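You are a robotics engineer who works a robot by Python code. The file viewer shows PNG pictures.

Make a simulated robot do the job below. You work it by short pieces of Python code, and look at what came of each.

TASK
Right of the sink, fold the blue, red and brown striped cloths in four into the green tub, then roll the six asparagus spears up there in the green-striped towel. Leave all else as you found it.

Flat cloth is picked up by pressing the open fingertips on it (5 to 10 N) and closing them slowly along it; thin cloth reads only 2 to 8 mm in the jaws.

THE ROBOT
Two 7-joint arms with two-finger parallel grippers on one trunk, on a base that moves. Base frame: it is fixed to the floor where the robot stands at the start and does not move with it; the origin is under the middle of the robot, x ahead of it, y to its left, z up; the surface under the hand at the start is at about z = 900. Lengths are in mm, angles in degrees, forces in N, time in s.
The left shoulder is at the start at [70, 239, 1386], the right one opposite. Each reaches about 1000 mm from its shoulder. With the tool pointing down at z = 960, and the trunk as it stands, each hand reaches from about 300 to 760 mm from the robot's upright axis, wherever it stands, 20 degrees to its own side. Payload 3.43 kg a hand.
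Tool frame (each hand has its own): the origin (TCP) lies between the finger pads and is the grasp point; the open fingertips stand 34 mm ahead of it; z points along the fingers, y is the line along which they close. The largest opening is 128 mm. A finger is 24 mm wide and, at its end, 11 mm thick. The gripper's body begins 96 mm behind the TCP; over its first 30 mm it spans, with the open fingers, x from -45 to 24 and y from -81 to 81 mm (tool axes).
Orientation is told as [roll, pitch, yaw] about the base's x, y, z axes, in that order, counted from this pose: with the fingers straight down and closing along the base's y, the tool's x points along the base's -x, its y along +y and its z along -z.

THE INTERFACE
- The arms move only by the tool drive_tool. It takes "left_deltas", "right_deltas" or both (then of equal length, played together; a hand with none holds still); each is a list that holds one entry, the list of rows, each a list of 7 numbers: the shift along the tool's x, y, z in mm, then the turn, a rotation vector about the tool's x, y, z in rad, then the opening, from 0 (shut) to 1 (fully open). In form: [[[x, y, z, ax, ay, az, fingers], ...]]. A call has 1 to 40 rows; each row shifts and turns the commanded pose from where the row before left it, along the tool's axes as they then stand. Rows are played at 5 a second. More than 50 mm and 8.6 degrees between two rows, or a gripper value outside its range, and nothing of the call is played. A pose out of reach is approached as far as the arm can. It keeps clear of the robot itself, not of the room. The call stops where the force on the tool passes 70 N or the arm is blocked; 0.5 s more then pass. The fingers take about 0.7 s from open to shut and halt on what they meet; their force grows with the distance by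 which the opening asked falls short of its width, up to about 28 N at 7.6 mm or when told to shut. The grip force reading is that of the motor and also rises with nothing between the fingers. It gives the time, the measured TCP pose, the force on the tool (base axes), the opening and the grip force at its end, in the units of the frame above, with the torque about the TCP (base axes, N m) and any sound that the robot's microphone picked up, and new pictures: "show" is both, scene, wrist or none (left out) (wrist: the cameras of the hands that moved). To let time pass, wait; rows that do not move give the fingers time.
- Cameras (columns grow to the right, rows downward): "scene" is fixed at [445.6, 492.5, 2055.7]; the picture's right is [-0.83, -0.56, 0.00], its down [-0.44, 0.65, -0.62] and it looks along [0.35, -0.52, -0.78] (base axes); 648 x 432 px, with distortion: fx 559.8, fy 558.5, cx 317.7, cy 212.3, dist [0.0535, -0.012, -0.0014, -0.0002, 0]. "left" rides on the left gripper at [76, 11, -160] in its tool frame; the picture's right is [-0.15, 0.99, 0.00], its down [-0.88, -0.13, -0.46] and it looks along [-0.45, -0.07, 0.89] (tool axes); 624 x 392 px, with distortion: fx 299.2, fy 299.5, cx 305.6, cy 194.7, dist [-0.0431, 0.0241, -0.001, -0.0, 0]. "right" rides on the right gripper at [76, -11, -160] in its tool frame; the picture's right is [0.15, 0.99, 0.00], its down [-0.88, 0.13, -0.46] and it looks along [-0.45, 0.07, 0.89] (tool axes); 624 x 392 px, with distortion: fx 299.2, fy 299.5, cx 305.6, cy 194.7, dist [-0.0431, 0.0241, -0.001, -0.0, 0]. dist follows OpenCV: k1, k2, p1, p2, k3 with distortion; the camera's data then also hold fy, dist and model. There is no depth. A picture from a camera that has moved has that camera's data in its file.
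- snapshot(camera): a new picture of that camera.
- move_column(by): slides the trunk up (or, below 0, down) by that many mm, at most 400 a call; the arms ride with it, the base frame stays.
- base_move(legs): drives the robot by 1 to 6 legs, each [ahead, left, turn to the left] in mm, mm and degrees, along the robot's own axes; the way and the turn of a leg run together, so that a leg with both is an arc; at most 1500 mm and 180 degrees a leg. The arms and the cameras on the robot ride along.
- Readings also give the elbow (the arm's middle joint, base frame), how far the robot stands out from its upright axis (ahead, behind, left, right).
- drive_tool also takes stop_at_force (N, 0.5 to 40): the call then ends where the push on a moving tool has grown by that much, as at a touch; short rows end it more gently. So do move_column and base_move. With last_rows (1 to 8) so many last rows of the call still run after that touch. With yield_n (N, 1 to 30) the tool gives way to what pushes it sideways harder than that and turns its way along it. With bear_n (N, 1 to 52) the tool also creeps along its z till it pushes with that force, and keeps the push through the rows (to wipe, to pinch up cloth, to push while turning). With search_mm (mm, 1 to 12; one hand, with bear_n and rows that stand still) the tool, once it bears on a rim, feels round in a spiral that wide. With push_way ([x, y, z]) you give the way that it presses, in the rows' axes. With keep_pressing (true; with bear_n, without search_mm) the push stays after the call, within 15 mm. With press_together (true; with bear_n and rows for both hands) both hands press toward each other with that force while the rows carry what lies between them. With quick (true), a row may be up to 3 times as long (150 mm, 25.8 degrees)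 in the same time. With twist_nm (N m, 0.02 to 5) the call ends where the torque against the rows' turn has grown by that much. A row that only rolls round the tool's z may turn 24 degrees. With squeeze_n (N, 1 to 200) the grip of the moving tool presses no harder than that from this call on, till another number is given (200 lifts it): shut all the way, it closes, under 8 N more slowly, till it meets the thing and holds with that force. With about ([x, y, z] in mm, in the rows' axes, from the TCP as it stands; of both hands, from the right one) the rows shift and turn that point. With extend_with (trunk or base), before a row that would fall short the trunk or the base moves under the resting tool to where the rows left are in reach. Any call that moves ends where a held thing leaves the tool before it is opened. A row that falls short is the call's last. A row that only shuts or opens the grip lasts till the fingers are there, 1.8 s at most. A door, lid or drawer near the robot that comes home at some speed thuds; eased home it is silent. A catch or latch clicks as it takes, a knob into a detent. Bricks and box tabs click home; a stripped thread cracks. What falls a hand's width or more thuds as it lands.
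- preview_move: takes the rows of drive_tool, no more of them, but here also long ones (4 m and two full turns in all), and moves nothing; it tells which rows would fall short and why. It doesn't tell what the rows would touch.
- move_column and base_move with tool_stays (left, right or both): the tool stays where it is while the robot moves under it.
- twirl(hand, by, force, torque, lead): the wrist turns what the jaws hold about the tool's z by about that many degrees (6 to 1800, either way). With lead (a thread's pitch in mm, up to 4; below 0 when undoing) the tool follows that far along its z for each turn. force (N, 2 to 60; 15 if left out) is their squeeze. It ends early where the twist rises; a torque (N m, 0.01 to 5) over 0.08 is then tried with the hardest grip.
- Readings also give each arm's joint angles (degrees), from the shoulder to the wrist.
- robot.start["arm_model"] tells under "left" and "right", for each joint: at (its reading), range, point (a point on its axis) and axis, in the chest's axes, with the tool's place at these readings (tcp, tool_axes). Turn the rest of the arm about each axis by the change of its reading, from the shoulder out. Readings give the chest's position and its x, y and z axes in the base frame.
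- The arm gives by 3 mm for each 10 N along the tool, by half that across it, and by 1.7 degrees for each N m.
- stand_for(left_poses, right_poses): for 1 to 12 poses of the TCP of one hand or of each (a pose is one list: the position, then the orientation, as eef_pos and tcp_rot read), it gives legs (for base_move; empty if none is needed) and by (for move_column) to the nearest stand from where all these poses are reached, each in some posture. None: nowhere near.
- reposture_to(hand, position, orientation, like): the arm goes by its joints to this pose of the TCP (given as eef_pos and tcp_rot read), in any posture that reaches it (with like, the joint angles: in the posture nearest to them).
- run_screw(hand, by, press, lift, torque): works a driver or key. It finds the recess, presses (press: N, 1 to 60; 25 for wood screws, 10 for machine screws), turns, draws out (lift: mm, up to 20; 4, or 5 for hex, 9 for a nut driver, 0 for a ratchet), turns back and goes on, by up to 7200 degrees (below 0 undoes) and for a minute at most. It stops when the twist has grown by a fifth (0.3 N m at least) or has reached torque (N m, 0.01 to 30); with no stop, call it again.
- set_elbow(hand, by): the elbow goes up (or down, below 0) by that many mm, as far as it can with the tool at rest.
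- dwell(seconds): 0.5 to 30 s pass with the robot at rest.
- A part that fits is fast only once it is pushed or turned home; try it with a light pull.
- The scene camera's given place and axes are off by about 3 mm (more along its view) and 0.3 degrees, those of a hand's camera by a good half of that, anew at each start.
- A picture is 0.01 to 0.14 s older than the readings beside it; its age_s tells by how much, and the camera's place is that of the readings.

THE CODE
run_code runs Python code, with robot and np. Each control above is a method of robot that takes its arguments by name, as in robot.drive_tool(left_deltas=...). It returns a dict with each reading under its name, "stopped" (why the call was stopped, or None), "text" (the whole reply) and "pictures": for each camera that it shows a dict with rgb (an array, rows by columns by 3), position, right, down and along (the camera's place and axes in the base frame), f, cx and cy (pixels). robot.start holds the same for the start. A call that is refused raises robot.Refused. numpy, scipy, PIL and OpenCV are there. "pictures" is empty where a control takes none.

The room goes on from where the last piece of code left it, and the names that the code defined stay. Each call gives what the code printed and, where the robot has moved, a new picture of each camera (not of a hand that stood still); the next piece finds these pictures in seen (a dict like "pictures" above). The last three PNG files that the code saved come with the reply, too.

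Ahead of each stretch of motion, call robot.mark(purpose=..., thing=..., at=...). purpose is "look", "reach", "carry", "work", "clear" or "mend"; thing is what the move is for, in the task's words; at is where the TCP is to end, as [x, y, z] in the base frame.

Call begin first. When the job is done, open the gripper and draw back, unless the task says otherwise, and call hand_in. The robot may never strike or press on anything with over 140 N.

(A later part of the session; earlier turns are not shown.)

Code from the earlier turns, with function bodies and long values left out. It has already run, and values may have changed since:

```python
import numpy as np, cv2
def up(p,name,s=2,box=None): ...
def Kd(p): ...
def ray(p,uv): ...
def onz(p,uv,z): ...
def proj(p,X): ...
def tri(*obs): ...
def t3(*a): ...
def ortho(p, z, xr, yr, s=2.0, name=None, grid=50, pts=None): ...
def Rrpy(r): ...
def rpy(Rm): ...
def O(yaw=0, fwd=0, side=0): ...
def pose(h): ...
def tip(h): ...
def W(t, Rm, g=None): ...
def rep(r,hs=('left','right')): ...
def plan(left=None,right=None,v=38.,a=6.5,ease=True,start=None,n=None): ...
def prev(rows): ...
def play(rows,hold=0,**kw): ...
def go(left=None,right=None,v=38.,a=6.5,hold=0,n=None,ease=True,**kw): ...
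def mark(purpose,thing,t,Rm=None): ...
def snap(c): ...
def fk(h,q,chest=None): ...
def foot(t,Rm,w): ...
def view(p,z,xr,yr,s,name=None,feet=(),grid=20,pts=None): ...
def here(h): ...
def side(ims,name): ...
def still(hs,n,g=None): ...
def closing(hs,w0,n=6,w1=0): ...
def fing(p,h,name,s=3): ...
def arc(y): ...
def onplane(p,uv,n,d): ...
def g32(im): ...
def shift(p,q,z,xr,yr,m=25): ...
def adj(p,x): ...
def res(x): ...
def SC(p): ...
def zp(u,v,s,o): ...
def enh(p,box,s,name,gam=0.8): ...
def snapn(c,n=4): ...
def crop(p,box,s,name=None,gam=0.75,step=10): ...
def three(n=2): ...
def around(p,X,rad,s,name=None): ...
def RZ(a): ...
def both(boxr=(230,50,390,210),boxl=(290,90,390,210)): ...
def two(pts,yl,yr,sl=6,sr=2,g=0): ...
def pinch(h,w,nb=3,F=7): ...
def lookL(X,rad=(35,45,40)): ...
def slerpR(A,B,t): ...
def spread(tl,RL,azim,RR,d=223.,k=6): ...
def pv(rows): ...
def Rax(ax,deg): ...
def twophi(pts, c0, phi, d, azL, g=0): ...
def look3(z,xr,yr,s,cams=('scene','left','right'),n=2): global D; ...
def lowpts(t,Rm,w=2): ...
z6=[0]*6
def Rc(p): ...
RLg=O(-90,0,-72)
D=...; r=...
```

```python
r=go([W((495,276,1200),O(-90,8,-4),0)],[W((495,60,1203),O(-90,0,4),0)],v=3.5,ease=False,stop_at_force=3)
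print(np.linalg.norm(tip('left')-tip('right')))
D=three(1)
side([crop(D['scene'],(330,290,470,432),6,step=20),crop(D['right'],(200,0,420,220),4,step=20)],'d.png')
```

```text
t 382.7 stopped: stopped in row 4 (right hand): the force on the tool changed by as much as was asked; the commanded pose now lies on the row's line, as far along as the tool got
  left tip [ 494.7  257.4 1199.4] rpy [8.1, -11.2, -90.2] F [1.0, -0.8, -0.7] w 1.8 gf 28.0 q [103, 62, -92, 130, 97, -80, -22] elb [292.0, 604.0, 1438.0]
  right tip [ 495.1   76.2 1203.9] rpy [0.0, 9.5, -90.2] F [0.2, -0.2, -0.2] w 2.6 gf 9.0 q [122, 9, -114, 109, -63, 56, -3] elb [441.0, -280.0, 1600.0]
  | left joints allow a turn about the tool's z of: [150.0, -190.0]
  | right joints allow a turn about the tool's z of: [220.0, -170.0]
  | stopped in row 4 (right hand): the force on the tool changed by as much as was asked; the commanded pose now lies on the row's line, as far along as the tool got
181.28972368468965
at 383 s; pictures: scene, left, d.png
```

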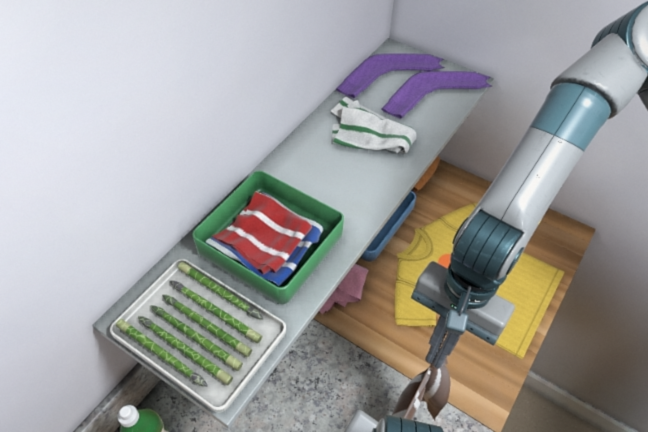

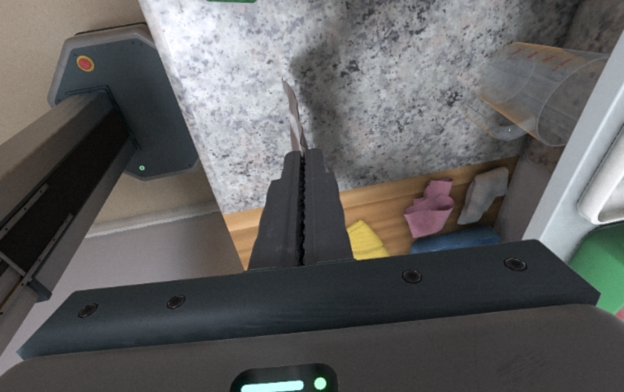

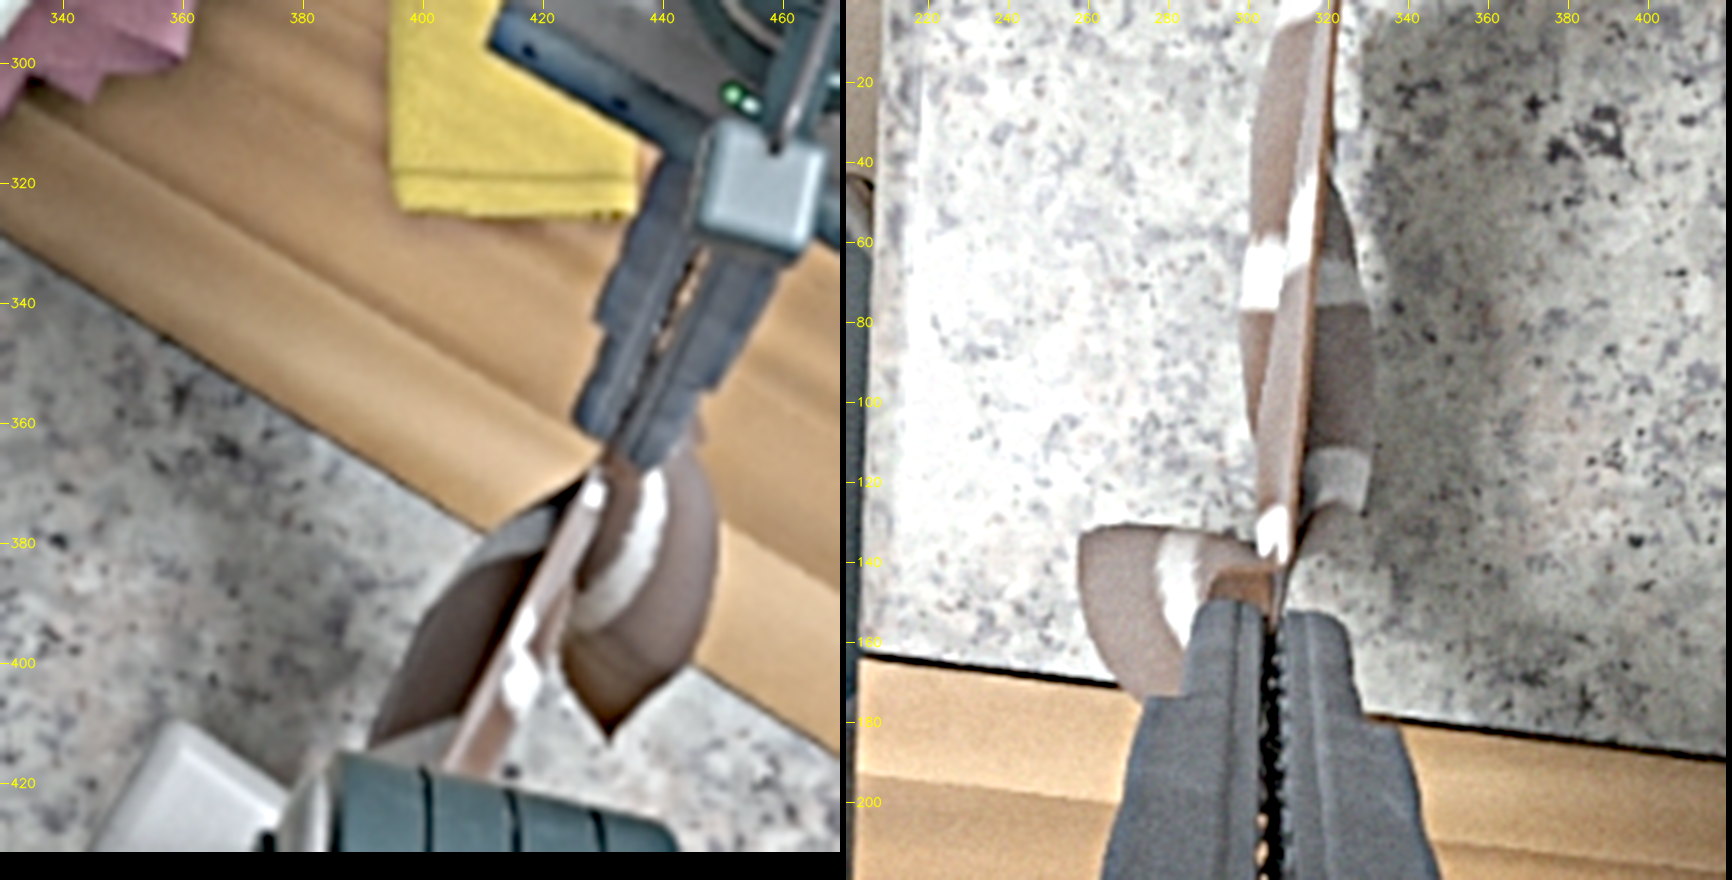

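```python
for sr,sl in((-20,-14),(-16,-14),(-12,-14)):
    Lw=[W((495,258,1200),O(-90,10,sl),0)];Rw=[W((495,78,1200),O(-90,-4,sr),0)]
    rows=plan(Lw,Rw,a=4.5);t=pv(rows);print(sr,t)
    if 'every row' in t: break
if 'every row' in t:
    r=play(rows,hold=2)
    D=three(1)
    side([crop(D['scene'],(330,290,470,432),6,step=20),crop(D['right'],(200,0,420,220),4,step=20)],'e.png')
```

```text
-20 n=9 every row is in reach
t 387.6 stopped: None
  left tip [ 494.8  258.1 1200.3] rpy [9.9, -13.1, -89.8] F [1.0, -2.3, -1.5] w 1.8 gf 27.6 q [102, 64, -91, 131, 96, -78, -22] elb [281.0, 611.0, 1434.0]
  right tip [ 494.7   77.3 1200.4] rpy [-3.7, -20.5, -90.0] F [-1.0, 2.5, -0.4] w 2.6 gf 8.8 q [121, -10, -117, 88, -53, 84, -8] elb [433.0, -133.0, 1591.0]
  | left_mean force: [0.68, -2.26, -1.18]
  | right_mean force: [-0.56, 2.5, -0.25]
  | left joints allow a turn about the tool's z of: [150.0, -190.0]
  | right joints allow a turn about the tool's z of: [70.0, -170.0]
at 388 s; pictures: scene, right, e.png
```

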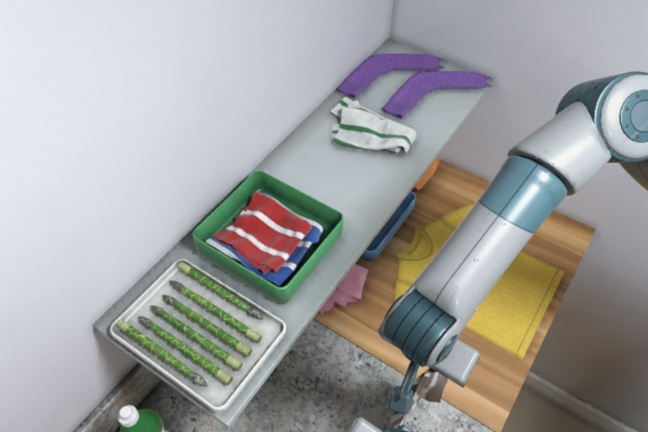

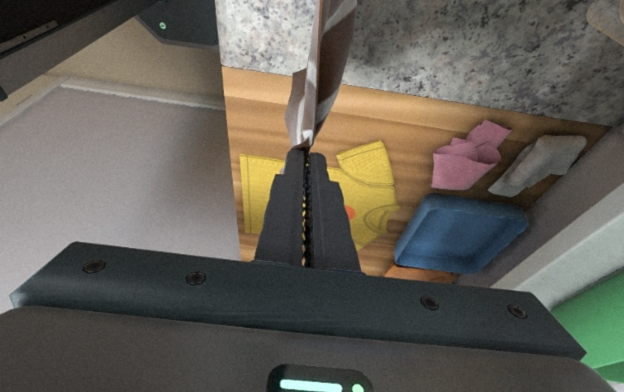

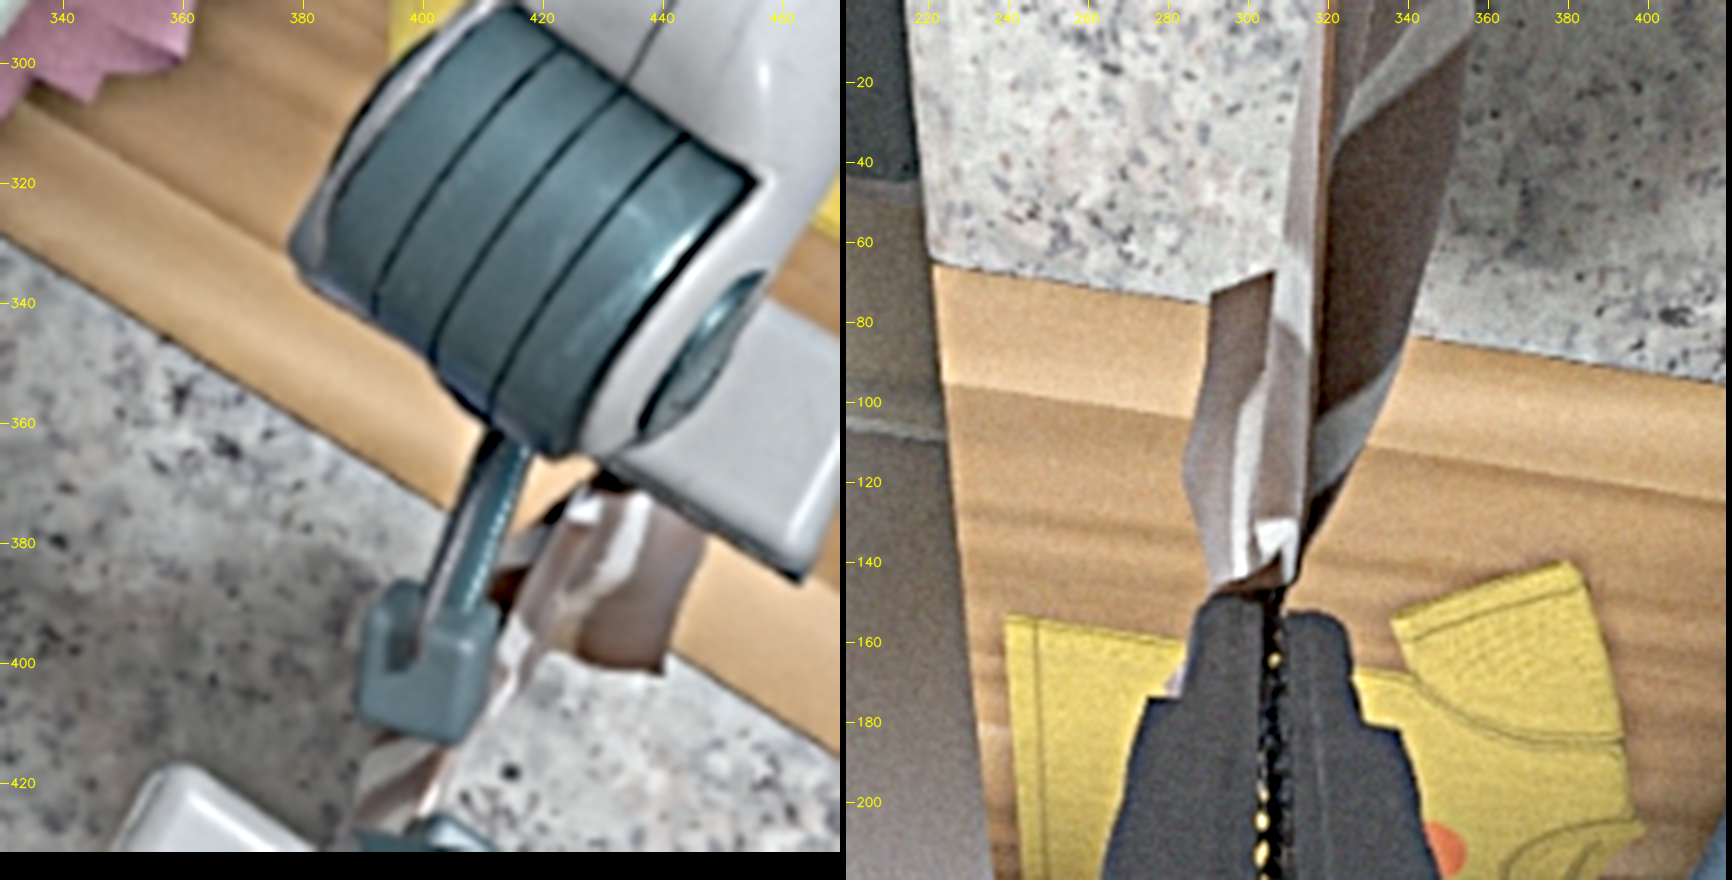

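```python
D=three(2)
print('lower right',tri((D['scene'],(440,402)),(D['right'],(290.5,72))))
side([crop(D['left'],(230,20,400,200),5,step=20),crop(D['right'],(250,0,400,200),4.5,step=20)],'f.png')
for uv in((357,-0.4),(350,40),(340,90)):
    print(uv,[onz(D['right'],uv,z_).round() for z_ in(1000,1050,1100)])
```

```text
lower right (array([ 458.5,   50.1, 1012.2]), [0.5, 0.5])
(357, -0.4) [array([ 519.,  132., 1000.]), array([ 516.,  144., 1050.]), array([ 512.,  155., 1100.])]
(350, 40) [array([ 521.,   93., 1000.]), array([ 517.,  110., 1050.]), array([ 514.,  127., 1100.])]
(340, 90) [array([ 521.,   32., 1000.]), array([ 518.,   58., 1050.]), array([ 514.,   83., 1100.])]
at 389 s; pictures: f.png
```

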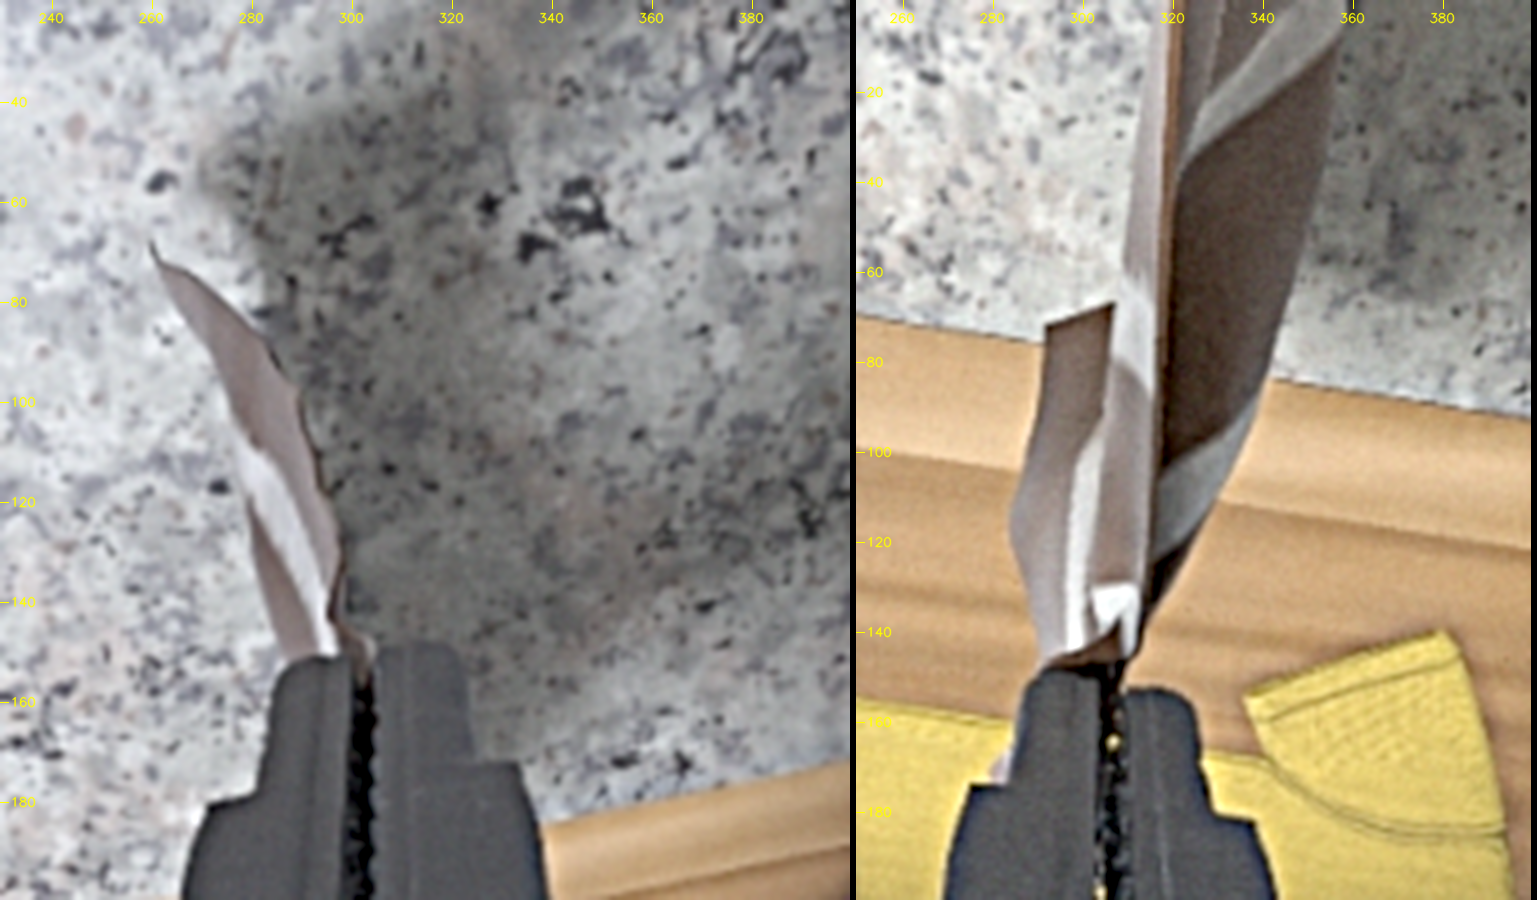

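```python
print(onz(D['left'],(259.5,67.5),997).round())
yl,yr=254,75
PL=[(488,1150,10),(510,1121,12),(562,1067,18),(612,1008,24),(582,990,30),(548,962,38)]
PR=[(488,1137,0),(510,1108,4),(562,1054,10),(614,995,12),(589,979,4),(560,955,-8)]
Lw=[W((x,yl,z),O(-90,fw,-13),0) for x,z,fw in PL];Rw=[W((x,yr,z),O(-90,fw,-19),0) for x,z,fw in PR]
rows=plan(Lw,Rw,v=24);t=pv(rows);print(t)
if 'every row' in t:
    mark('work','brown striped cloth',Lw[-1][0],Lw[-1][1])
    r=play(rows,hold=1)
    look3(916,(420,680),(-10,320),1.8)
```

```text
[481. 270. 997.]
n=16 every row is in reach
t 392.5 stopped: None
  left tip [549.  253.9 961.7] rpy [38.3, -13.0, -89.9] F [1.8, -1.3, -1.8] w 1.8 gf 27.7 q [62, 62, -99, 132, 16, -59, 7] elb [271.0, 602.0, 1275.0]
  right tip [558.7  75.4 955. ] rpy [-8.0, -19.2, -89.8] F [-0.5, 1.5, -0.2] w 2.6 gf 8.5 q [87, -11, -117, 66, -78, 85, -14] elb [483.0, -127.0, 1351.0]
  | left joints allow a turn about the tool's z of: [210.0, -270.0]
  | right joints allow a turn about the tool's z of: [190.0, -150.0]
at 392 s; pictures: scene, right, left, a.png, b.png
```

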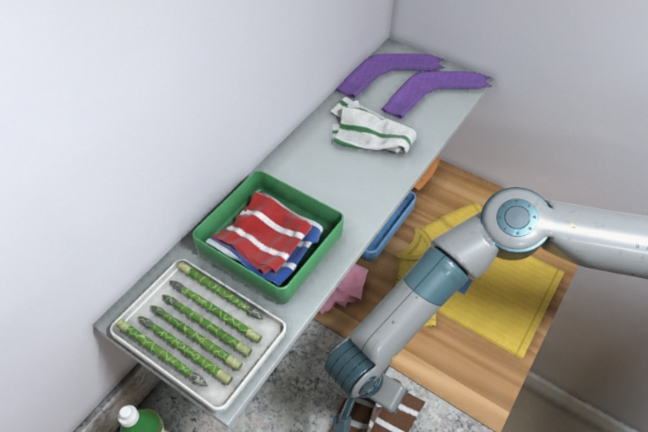

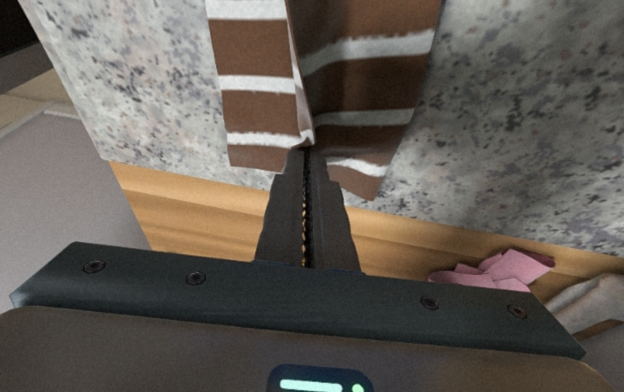

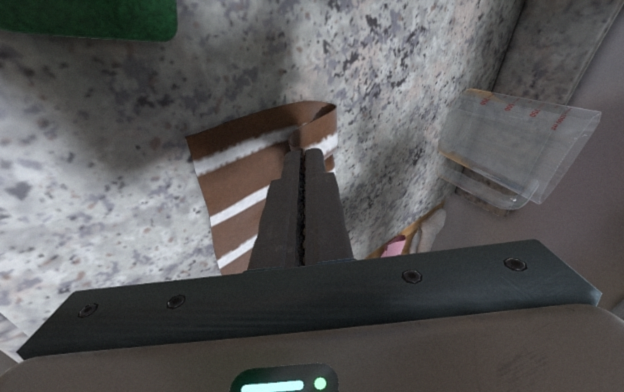

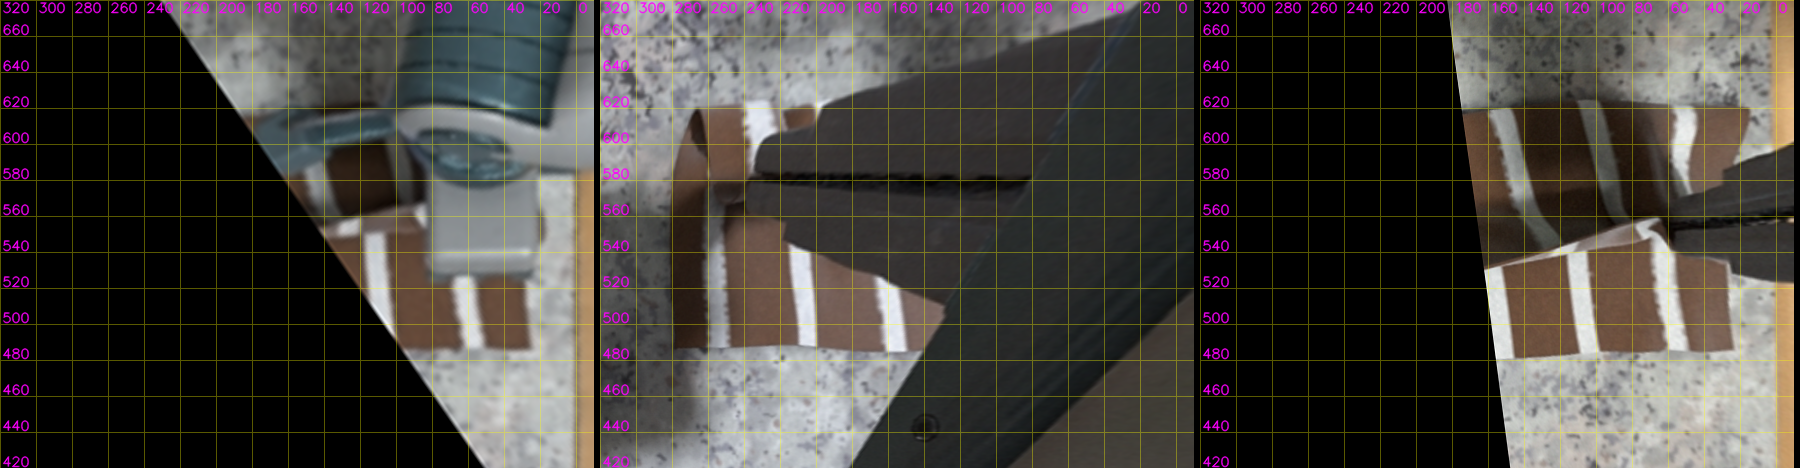

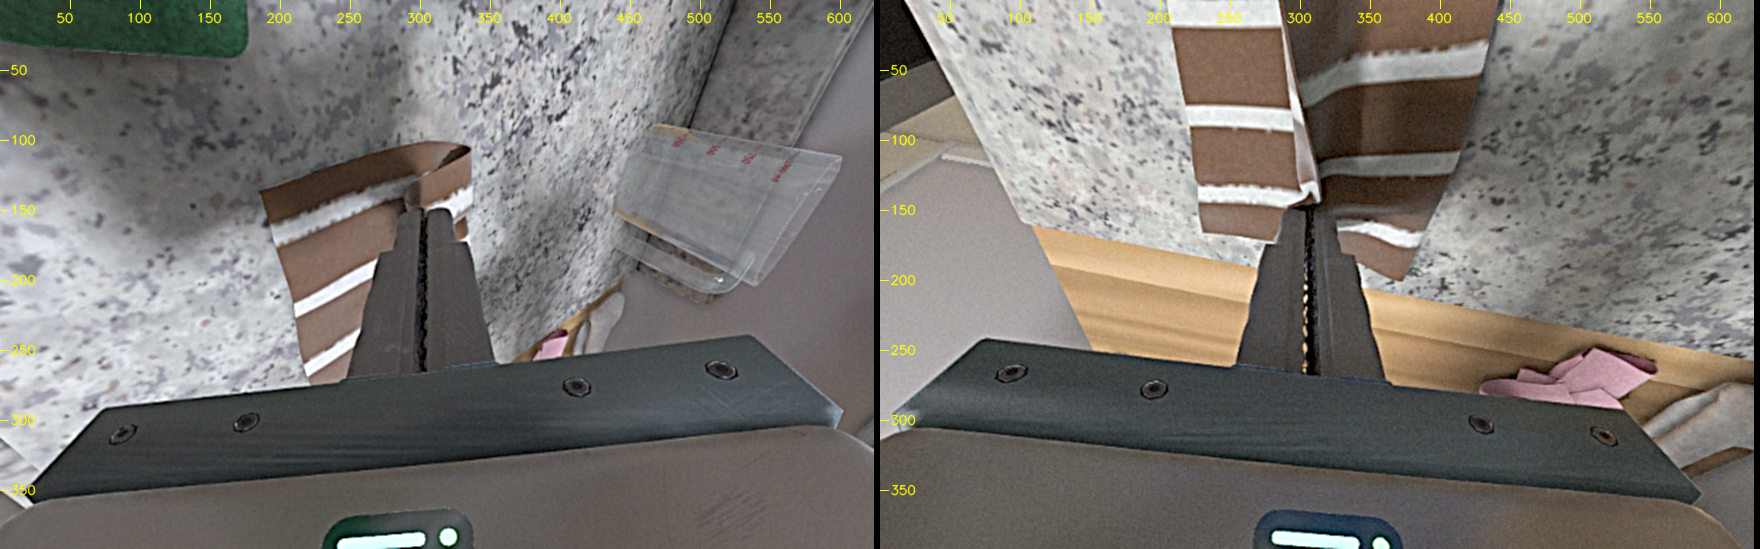

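```python
Lw=[W((522,258,952),O(-90,41,-10),0),W((506,260,941),O(-90,42,-7),0),W((506,260,930),O(-90,42,-6),0)]
Rw=[W((533,79,951),O(-90,-16,-17),0),W((516,81,944),O(-90,-22,-15),0),W((520,81,928),O(-90,-22,-14),0)]
rows=plan(Lw,Rw,v=[14,10,7]);t=pv(rows);print(t)
if 'every row' in t:
    mark('work','brown striped cloth',Lw[-1][0],Lw[-1][1])
    r=play(rows,hold=1)
    look3(916,(420,680),(-10,320),1.8)
```

```text
n=8 every row is in reach
t 394.5 stopped: None
  left tip [506.3 260.6 929.8] rpy [41.9, -6.2, -90.3] F [1.8, -2.1, -1.1] w 1.8 gf 27.5 q [55, 60, -103, 135, 1, -70, 10] elb [263.0, 595.0, 1243.0]
  right tip [519.9  80.7 928.5] rpy [-22.4, -13.7, -90.0] F [-0.2, 0.4, 0.0] w 2.6 gf 8.6 q [80, -9, -113, 59, -71, 87, -21] elb [480.0, -142.0, 1306.0]
  | left joints allow a turn about the tool's z of: [210.0, -270.0]
  | right joints allow a turn about the tool's z of: [200.0, -150.0]
at 395 s; pictures: scene, right, left, a.png, b.png
```

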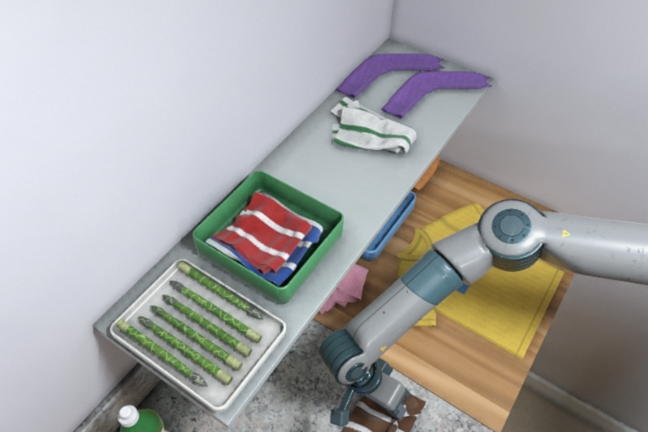

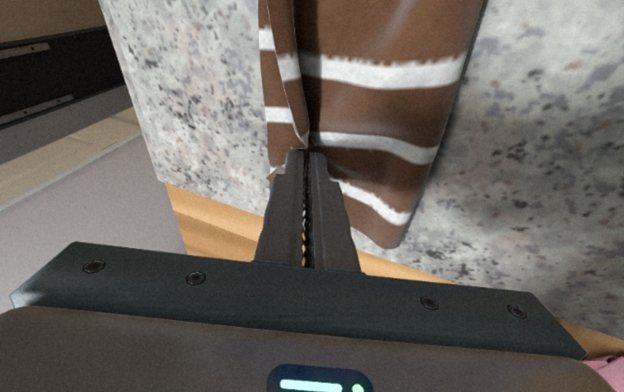

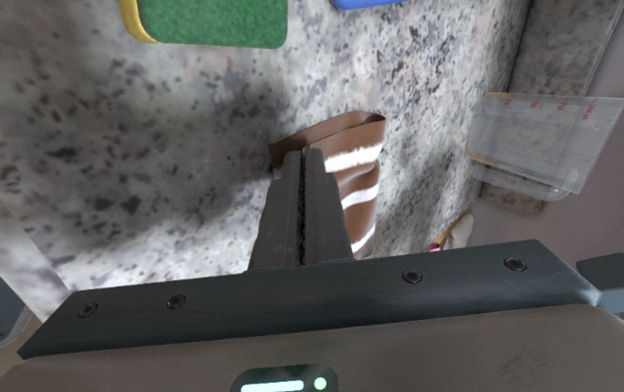

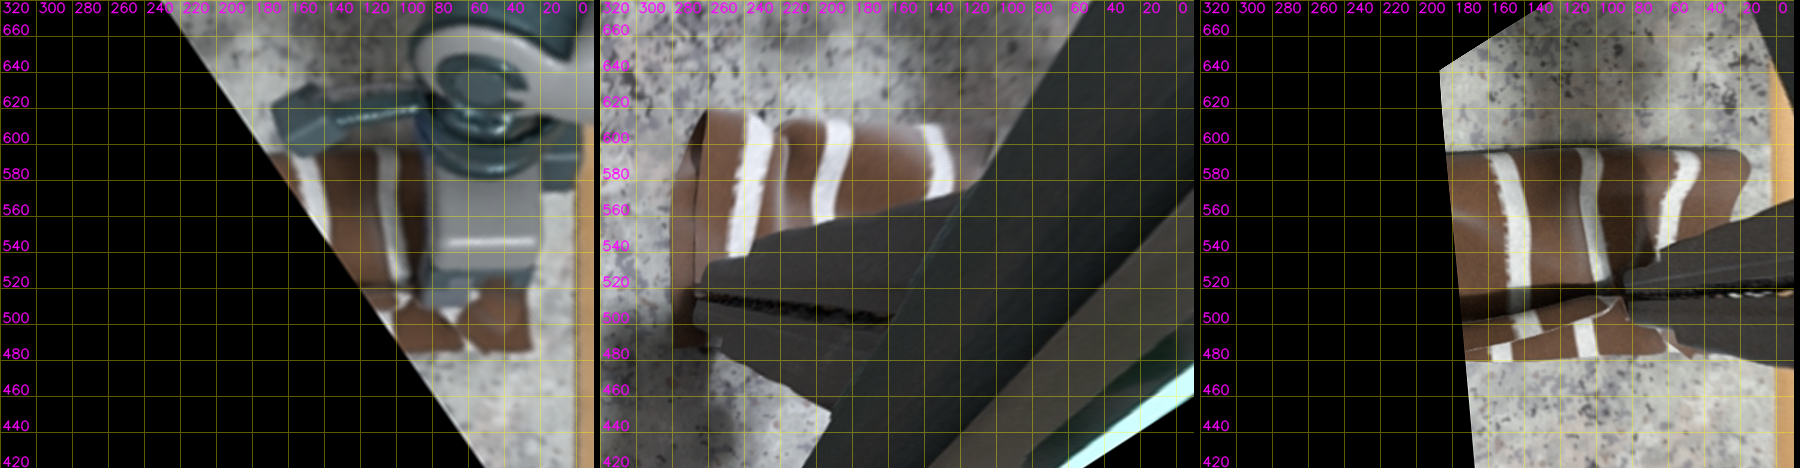

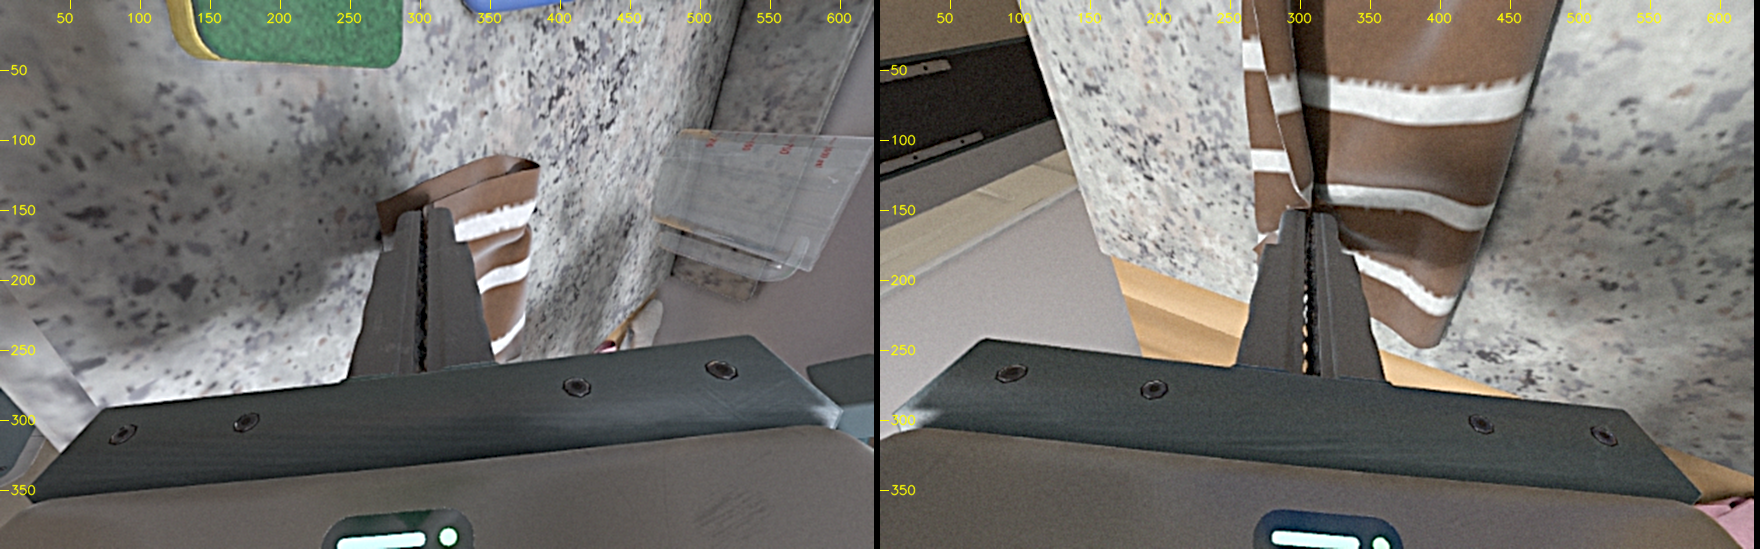

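```python
tl0=tip('left');tr0=tip('right');RLc=pose('left')[1];RRc=pose('right')[1]
Lw=[W(tl0+[-4,0,0],RLc,15),W(tl0+[-28,0,1],RLc,15),W(tl0+[-46,8,30],RLc,15),W((450,300,1020),O(-90,28,-12),20),W((450,335,1070),O(-90,14,-18),24),W((450,350,1090),O(-90,8,-20),24)]
Rw=[W(tr0+[-8,0,0],O(-90,-14,-12),20),W(tr0+[-16,0,0],O(-90,-4,-9),34),W(tr0+[-16,2,32],O(-88,0,-6),36),W((515,105,985),O(-60,0,-3),50),W((532,135,985),O(-25,0,0),64),W((543,153,972),O(0,0,0),64)]
rows0=plan(Lw[:1],Rw[:1],n=2,ease=False)
st={h:(w[0][0],w[0][1],w[0][2]) for h,w in(('left',Lw),('right',Rw))}
rows1=plan(Lw[1:],Rw[1:],v=[11,20,38,38,38],a=8,start=st)
rows={h:rows0[h]+rows1[h] for h in rows0}
t=pv(rows);print(t)
if 'every row' in t:
    mark('clear','brown striped cloth',Rw[-1][0],Rw[-1][1])
    r=play(rows,hold=1)
    D=three(3)
    side([view(D['right'],918,(440,650),(0,310),4)],'c.png')
    side([crop(D['left'],(200,50,480,280),3.4,step=50),crop(D['right'],(130,20,500,280),3,step=50)],'d.png')
```

```text
n=21 left hand would fall short: row 8, 9, 10, 11, 12 (row 8: joint 4 at its end ; short by 10.0 mm and 0.0 degrees)
at 395 s; pictures: scene
```

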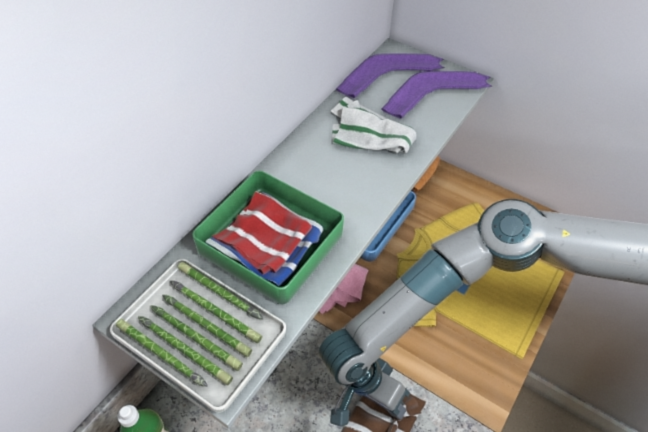

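```python
Lw=[W(tl0+[-4,0,0],RLc,15),W(tl0+[-26,0,1],O(-90,38,-6),15),W(tl0+[-38,10,30],O(-90,28,-8),15),W((465,305,1015),O(-90,16,-14),20),W((460,338,1065),O(-90,10,-18),24),W((460,350,1090),O(-90,8,-20),24)]
rows0=plan(Lw[:1],Rw[:1],n=2,ease=False)
rows1=plan(Lw[1:],Rw[1:],v=[11,20,38,38,38],a=8,start=st)
rows={h:rows0[h]+rows1[h] for h in rows0}
t=pv(rows);print(t)
if 'every row' in t:
    mark('clear','brown striped cloth',Rw[-1][0],Rw[-1][1])
    r=play(rows,hold=1)
    D=three(3)
    side([view(D['right'],918,(440,650),(0,310),4)],'c.png')
    side([crop(D['left'],(200,50,480,280),3.4,step=50),crop(D['right'],(130,20,500,280),3,step=50)],'d.png')
```

```text
n=21 every row is in reach
t 399.5 stopped: None
  left tip [ 459.2  348.8 1090.5] rpy [7.9, -20.0, -89.8] F [1.2, -0.5, -0.9] w 23.9 gf 0.0 q [84, 82, -91, 128, 93, -65, -44] elb [164.0, 659.0, 1379.0]
  right tip [543.4 153.  971.7] rpy [0.0, -0.1, -0.1] F [0.3, -0.3, 0.1] w 62.7 gf 0.0 q [88, -6, -111, 81, -89, 69, -92] elb [492.0, -162.0, 1365.0]
  | left joints allow a turn about the tool's z of: [120.0, -210.0]
  | right joints allow a turn about the tool's z of: [270.0, -70.0]
at 399 s; pictures: scene, right, left, c.png
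```

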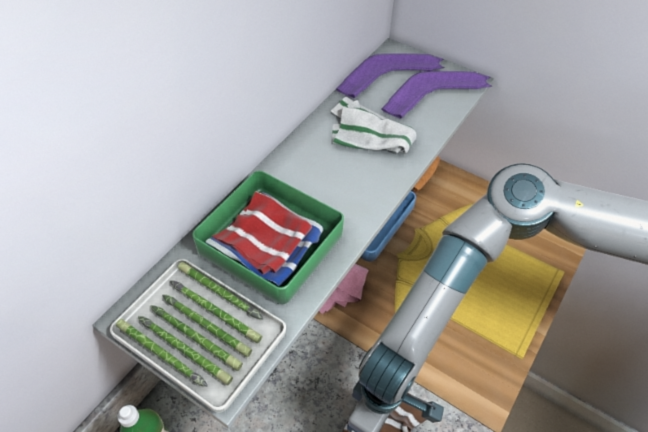

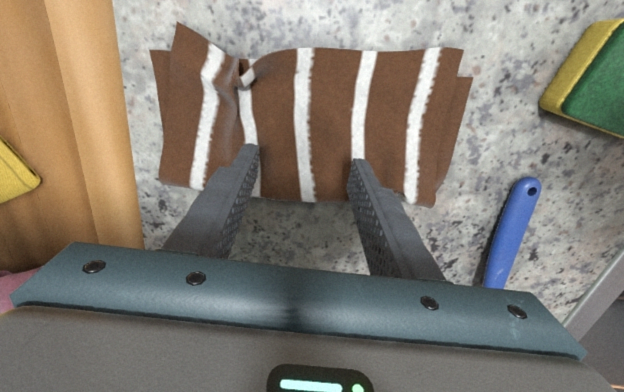

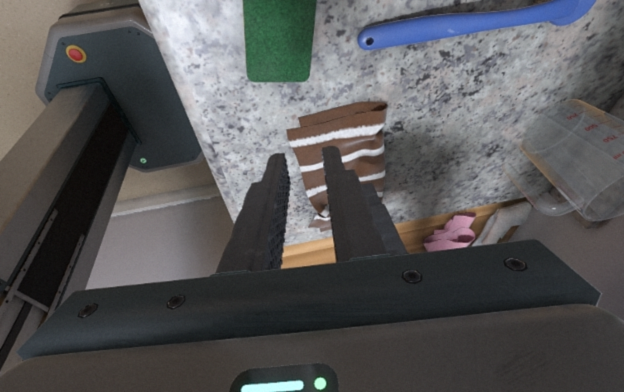

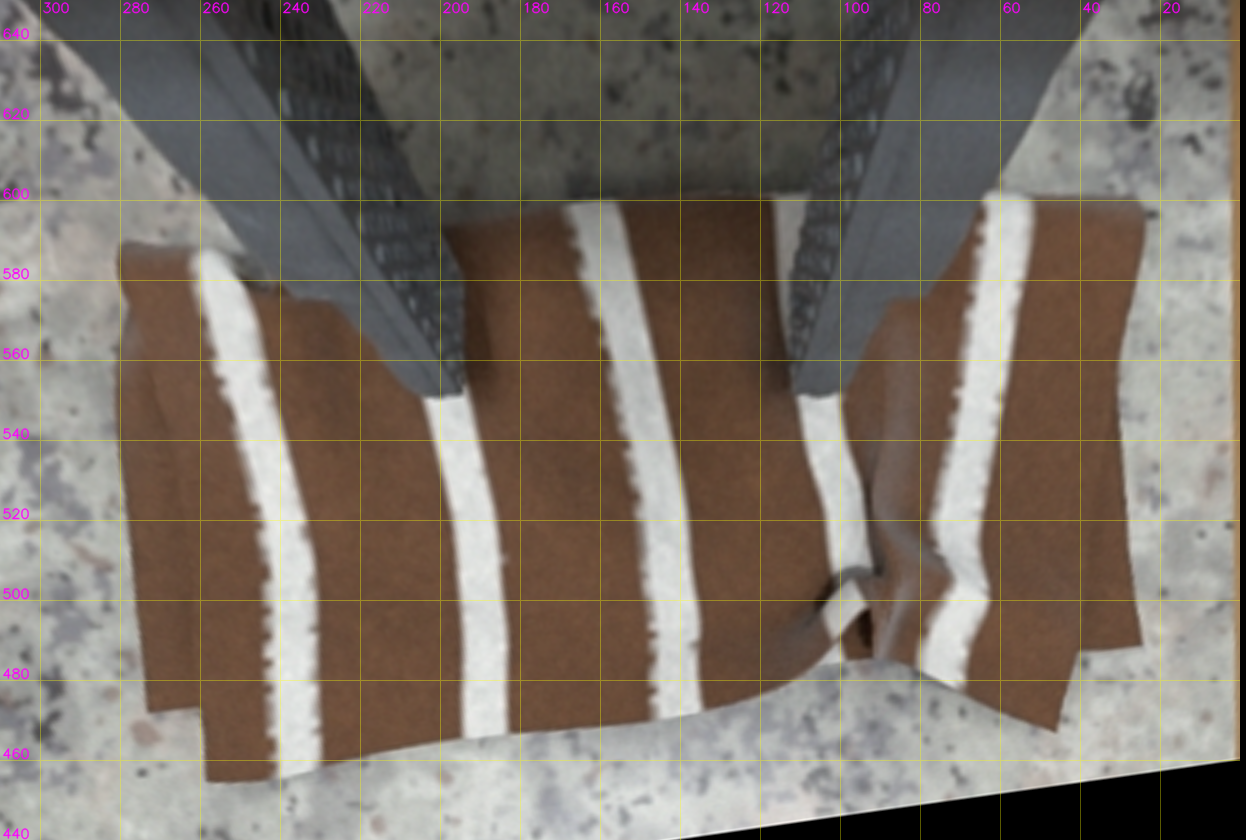

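```python
Rp=O(3,0,0)
mark('work','brown striped cloth',(500,92,917),Rp)
r=go(right=[W((515,110,955),Rp,62),W((501,93,936),Rp,62),W((500,92,920),Rp,62)],v=[26,20,12])
r=play({'right':[z6+[62/128]]*3+[z6+[106/128]]},bear_n=4)
r=go(right=[W((502,94,935),Rp,106),W((520,120,962),Rp,85),W((535,152,965),Rp,64)],v=[12,24,24])
D=three(3)
side([view(D['right'],918,(440,650),(0,310),4)],'e.png')
```

```text
t 401.7 stopped: None
  right tip [500.1  91.9 920.3] rpy [0.0, 0.0, 3.1] F [-0.2, -0.1, -0.3] w 59.8 gf 0.1 q [86, 0, -117, 94, -96, 63, -87] elb [497.0, -211.0, 1348.0]
  | right joints allow a turn about the tool's z of: [280.0, -80.0]
t 402.8 stopped: None
  right tip [499.9  92.5 917.1] rpy [-0.1, 0.2, 3.2] F [-0.5, 0.3, 5.2] w 105.0 gf 0.2 q [86, 0, -117, 94, -96, 63, -87] elb [496.0, -210.0, 1345.0]
  | left_mean force: [1.06, 0.22, -1.45]
  | right_mean force: [-0.39, 0.13, 2.04]
  | right joints allow a turn about the tool's z of: [290.0, -80.0]
t 404.7 stopped: None
  right tip [535.  151.2 963.3] rpy [0.0, -0.3, 2.9] F [-0.4, -0.2, -0.6] w 63.7 gf 0.1 q [88, -6, -112, 83, -90, 68, -94] elb [492.0, -164.0, 1363.0]
  | right joints allow a turn about the tool's z of: [270.0, -70.0]
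at 405 s; pictures: scene, right, e.png
```

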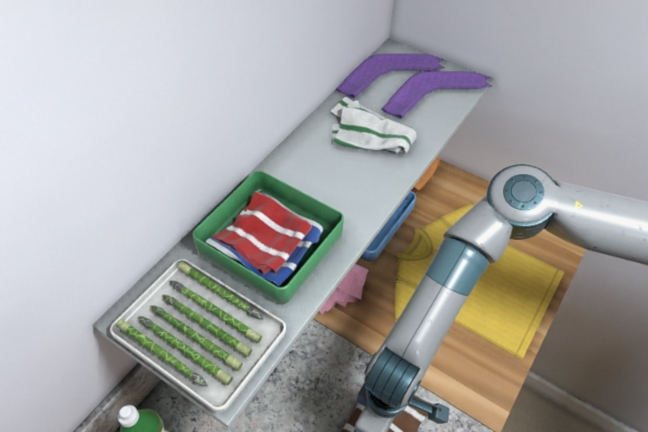

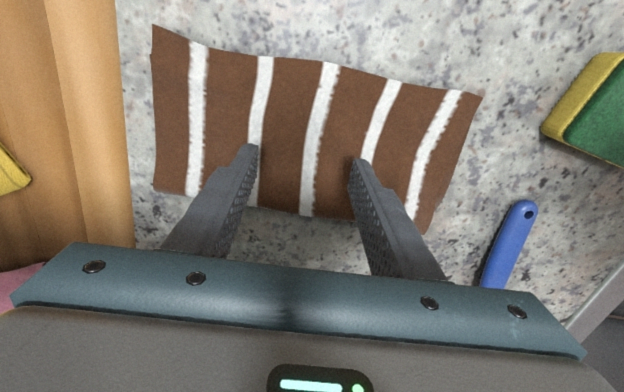

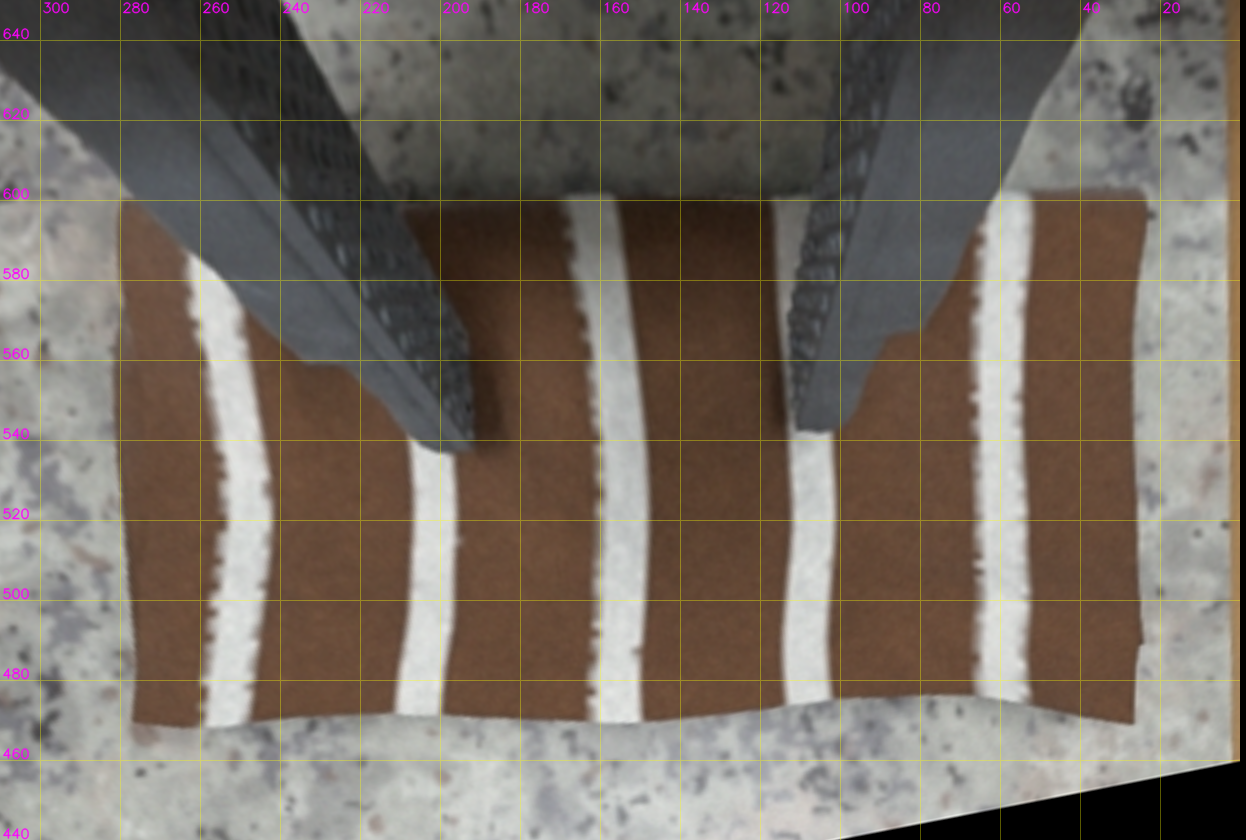

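```python
Rp=O(0,0,0);tp=np.array([540,151,919.0])
mark('reach','brown striped cloth',tp,Rp)
r=go(right=[W((539,151,938),Rp,66),W(tp,Rp,66)],v=[22,14])
r=play({'right':[z6+[66/128]]*3+[z6+[0.0]]},bear_n=8,squeeze_n=28)
if r['right_grip_width']>4.2 or r['right_grasp_force']<7:
    r=play({'right':[z6+[(max(11,r['right_grip_width']+4))/128],z6+[0.0]]},squeeze_n=200)
D=three(2)
side([crop(D['left'],(240,60,480,260),4,step=20),crop(D['right'],(130,20,500,280),3,step=20)],'f.png')
```

```text
t 406.4 stopped: None
  right tip [540.1 151.3 919.4] rpy [-0.1, -0.1, 0.2] F [0.3, 0.1, 0.1] w 63.7 gf 0.0 q [84, -7, -114, 78, -92, 66, -93] elb [487.0, -156.0, 1331.0]
  | right joints allow a turn about the tool's z of: [270.0, -70.0]
t 408.7 stopped: None
  right tip [540.8 151.9 916.3] rpy [0.0, -0.1, 0.1] F [0.1, -0.6, 7.6] w 3.9 gf 10.9 q [84, -7, -114, 78, -92, 66, -93] elb [487.0, -155.0, 1328.0]
  | left_mean force: [1.21, 0.01, -1.23]
  | right_mean force: [-0.31, -0.2, 6.66]
  | right joints allow a turn about the tool's z of: [270.0, -70.0]
at 409 s; pictures: scene, right
```

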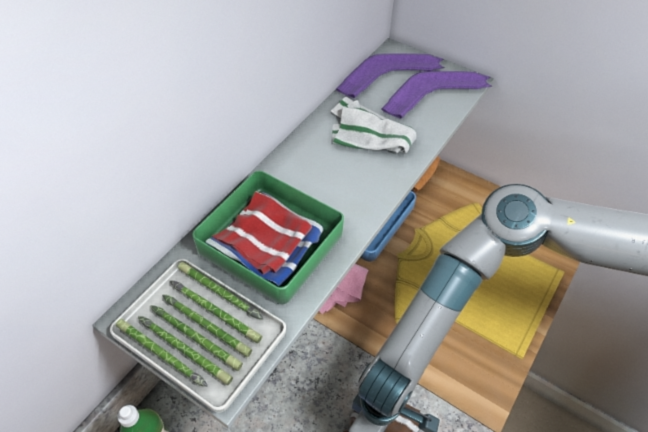

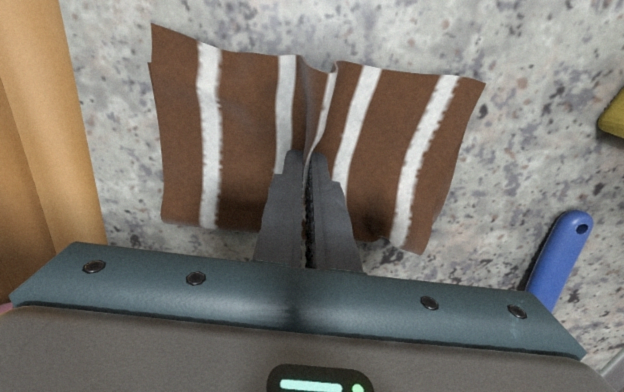

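```python
mark('carry','brown striped cloth',(540,152,962),Rp)
t0=tip('right')
r=go(right=[W(t0+[0,0,6],Rp,0),W((540,152,962),Rp,0)],v=[4,12])
```

```text
t 410.6 stopped: None
  right tip [539.6 151.9 958.8] rpy [0.0, -0.1, 0.1] F [0.2, 0.6, -0.7] w 3.6 gf 10.9 q [87, -6, -112, 81, -90, 68, -92] elb [491.0, -162.0, 1357.0]
  | right joints allow a turn about the tool's z of: [260.0, -80.0]
at 411 s; pictures: scene, right
```

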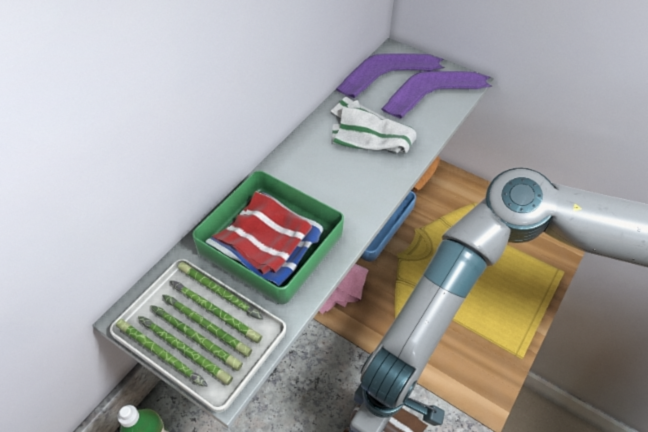

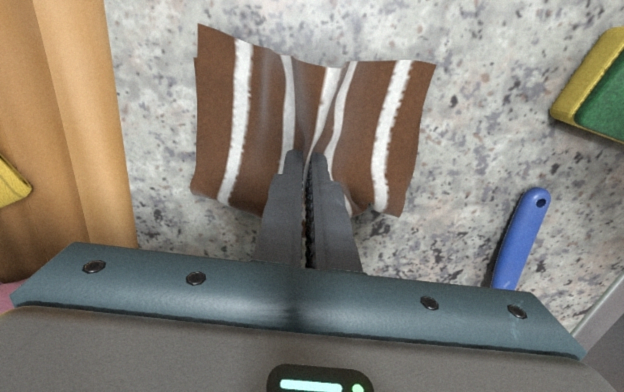

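```python
Rw=[W((540,150,1060),O(-3,0,0),0),W((545,130,1175),O(-22,4,0),0),W((560,100,1300),O(-52,13,0),0),W((655,60,1412),O(-85,32,0),0),W((770,47,1428),O(-90,42,0),0),W((870,46,1408),O(-90,45,0),0),W((915,45,1382),O(-90,46,0),0)]
rows=plan(right=Rw,v=[26,38,38,38,38,32,20]);t=pv(rows);print(t)
if 'every row' in t:
    mark('carry','brown striped cloth',Rw[-1][0],Rw[-1][1])
    r=play(rows,hold=2)
    D=three(2)
    side([crop(D['scene'],(180,130,380,320),4.5,step=20),crop(D['right'],(130,0,500,280),2.6,step=20)],'g.png')
```

```text
n=28 every row is in reach
t 417.0 stopped: None
  right tip [ 917.    43.4 1379.6] rpy [45.9, -0.2, -90.1] F [-1.4, 1.5, -0.9] w 3.6 gf 10.6 q [113, -3, -109, 47, -97, 62, -34] elb [467.0, -185.0, 1544.0]
  | left_mean force: [0.87, 0.09, -1.08]
  | right_mean force: [-1.31, 1.73, -0.63]
  | right joints allow a turn about the tool's z of: [210.0, -130.0]
at 417 s; pictures: scene, right, g.png
```

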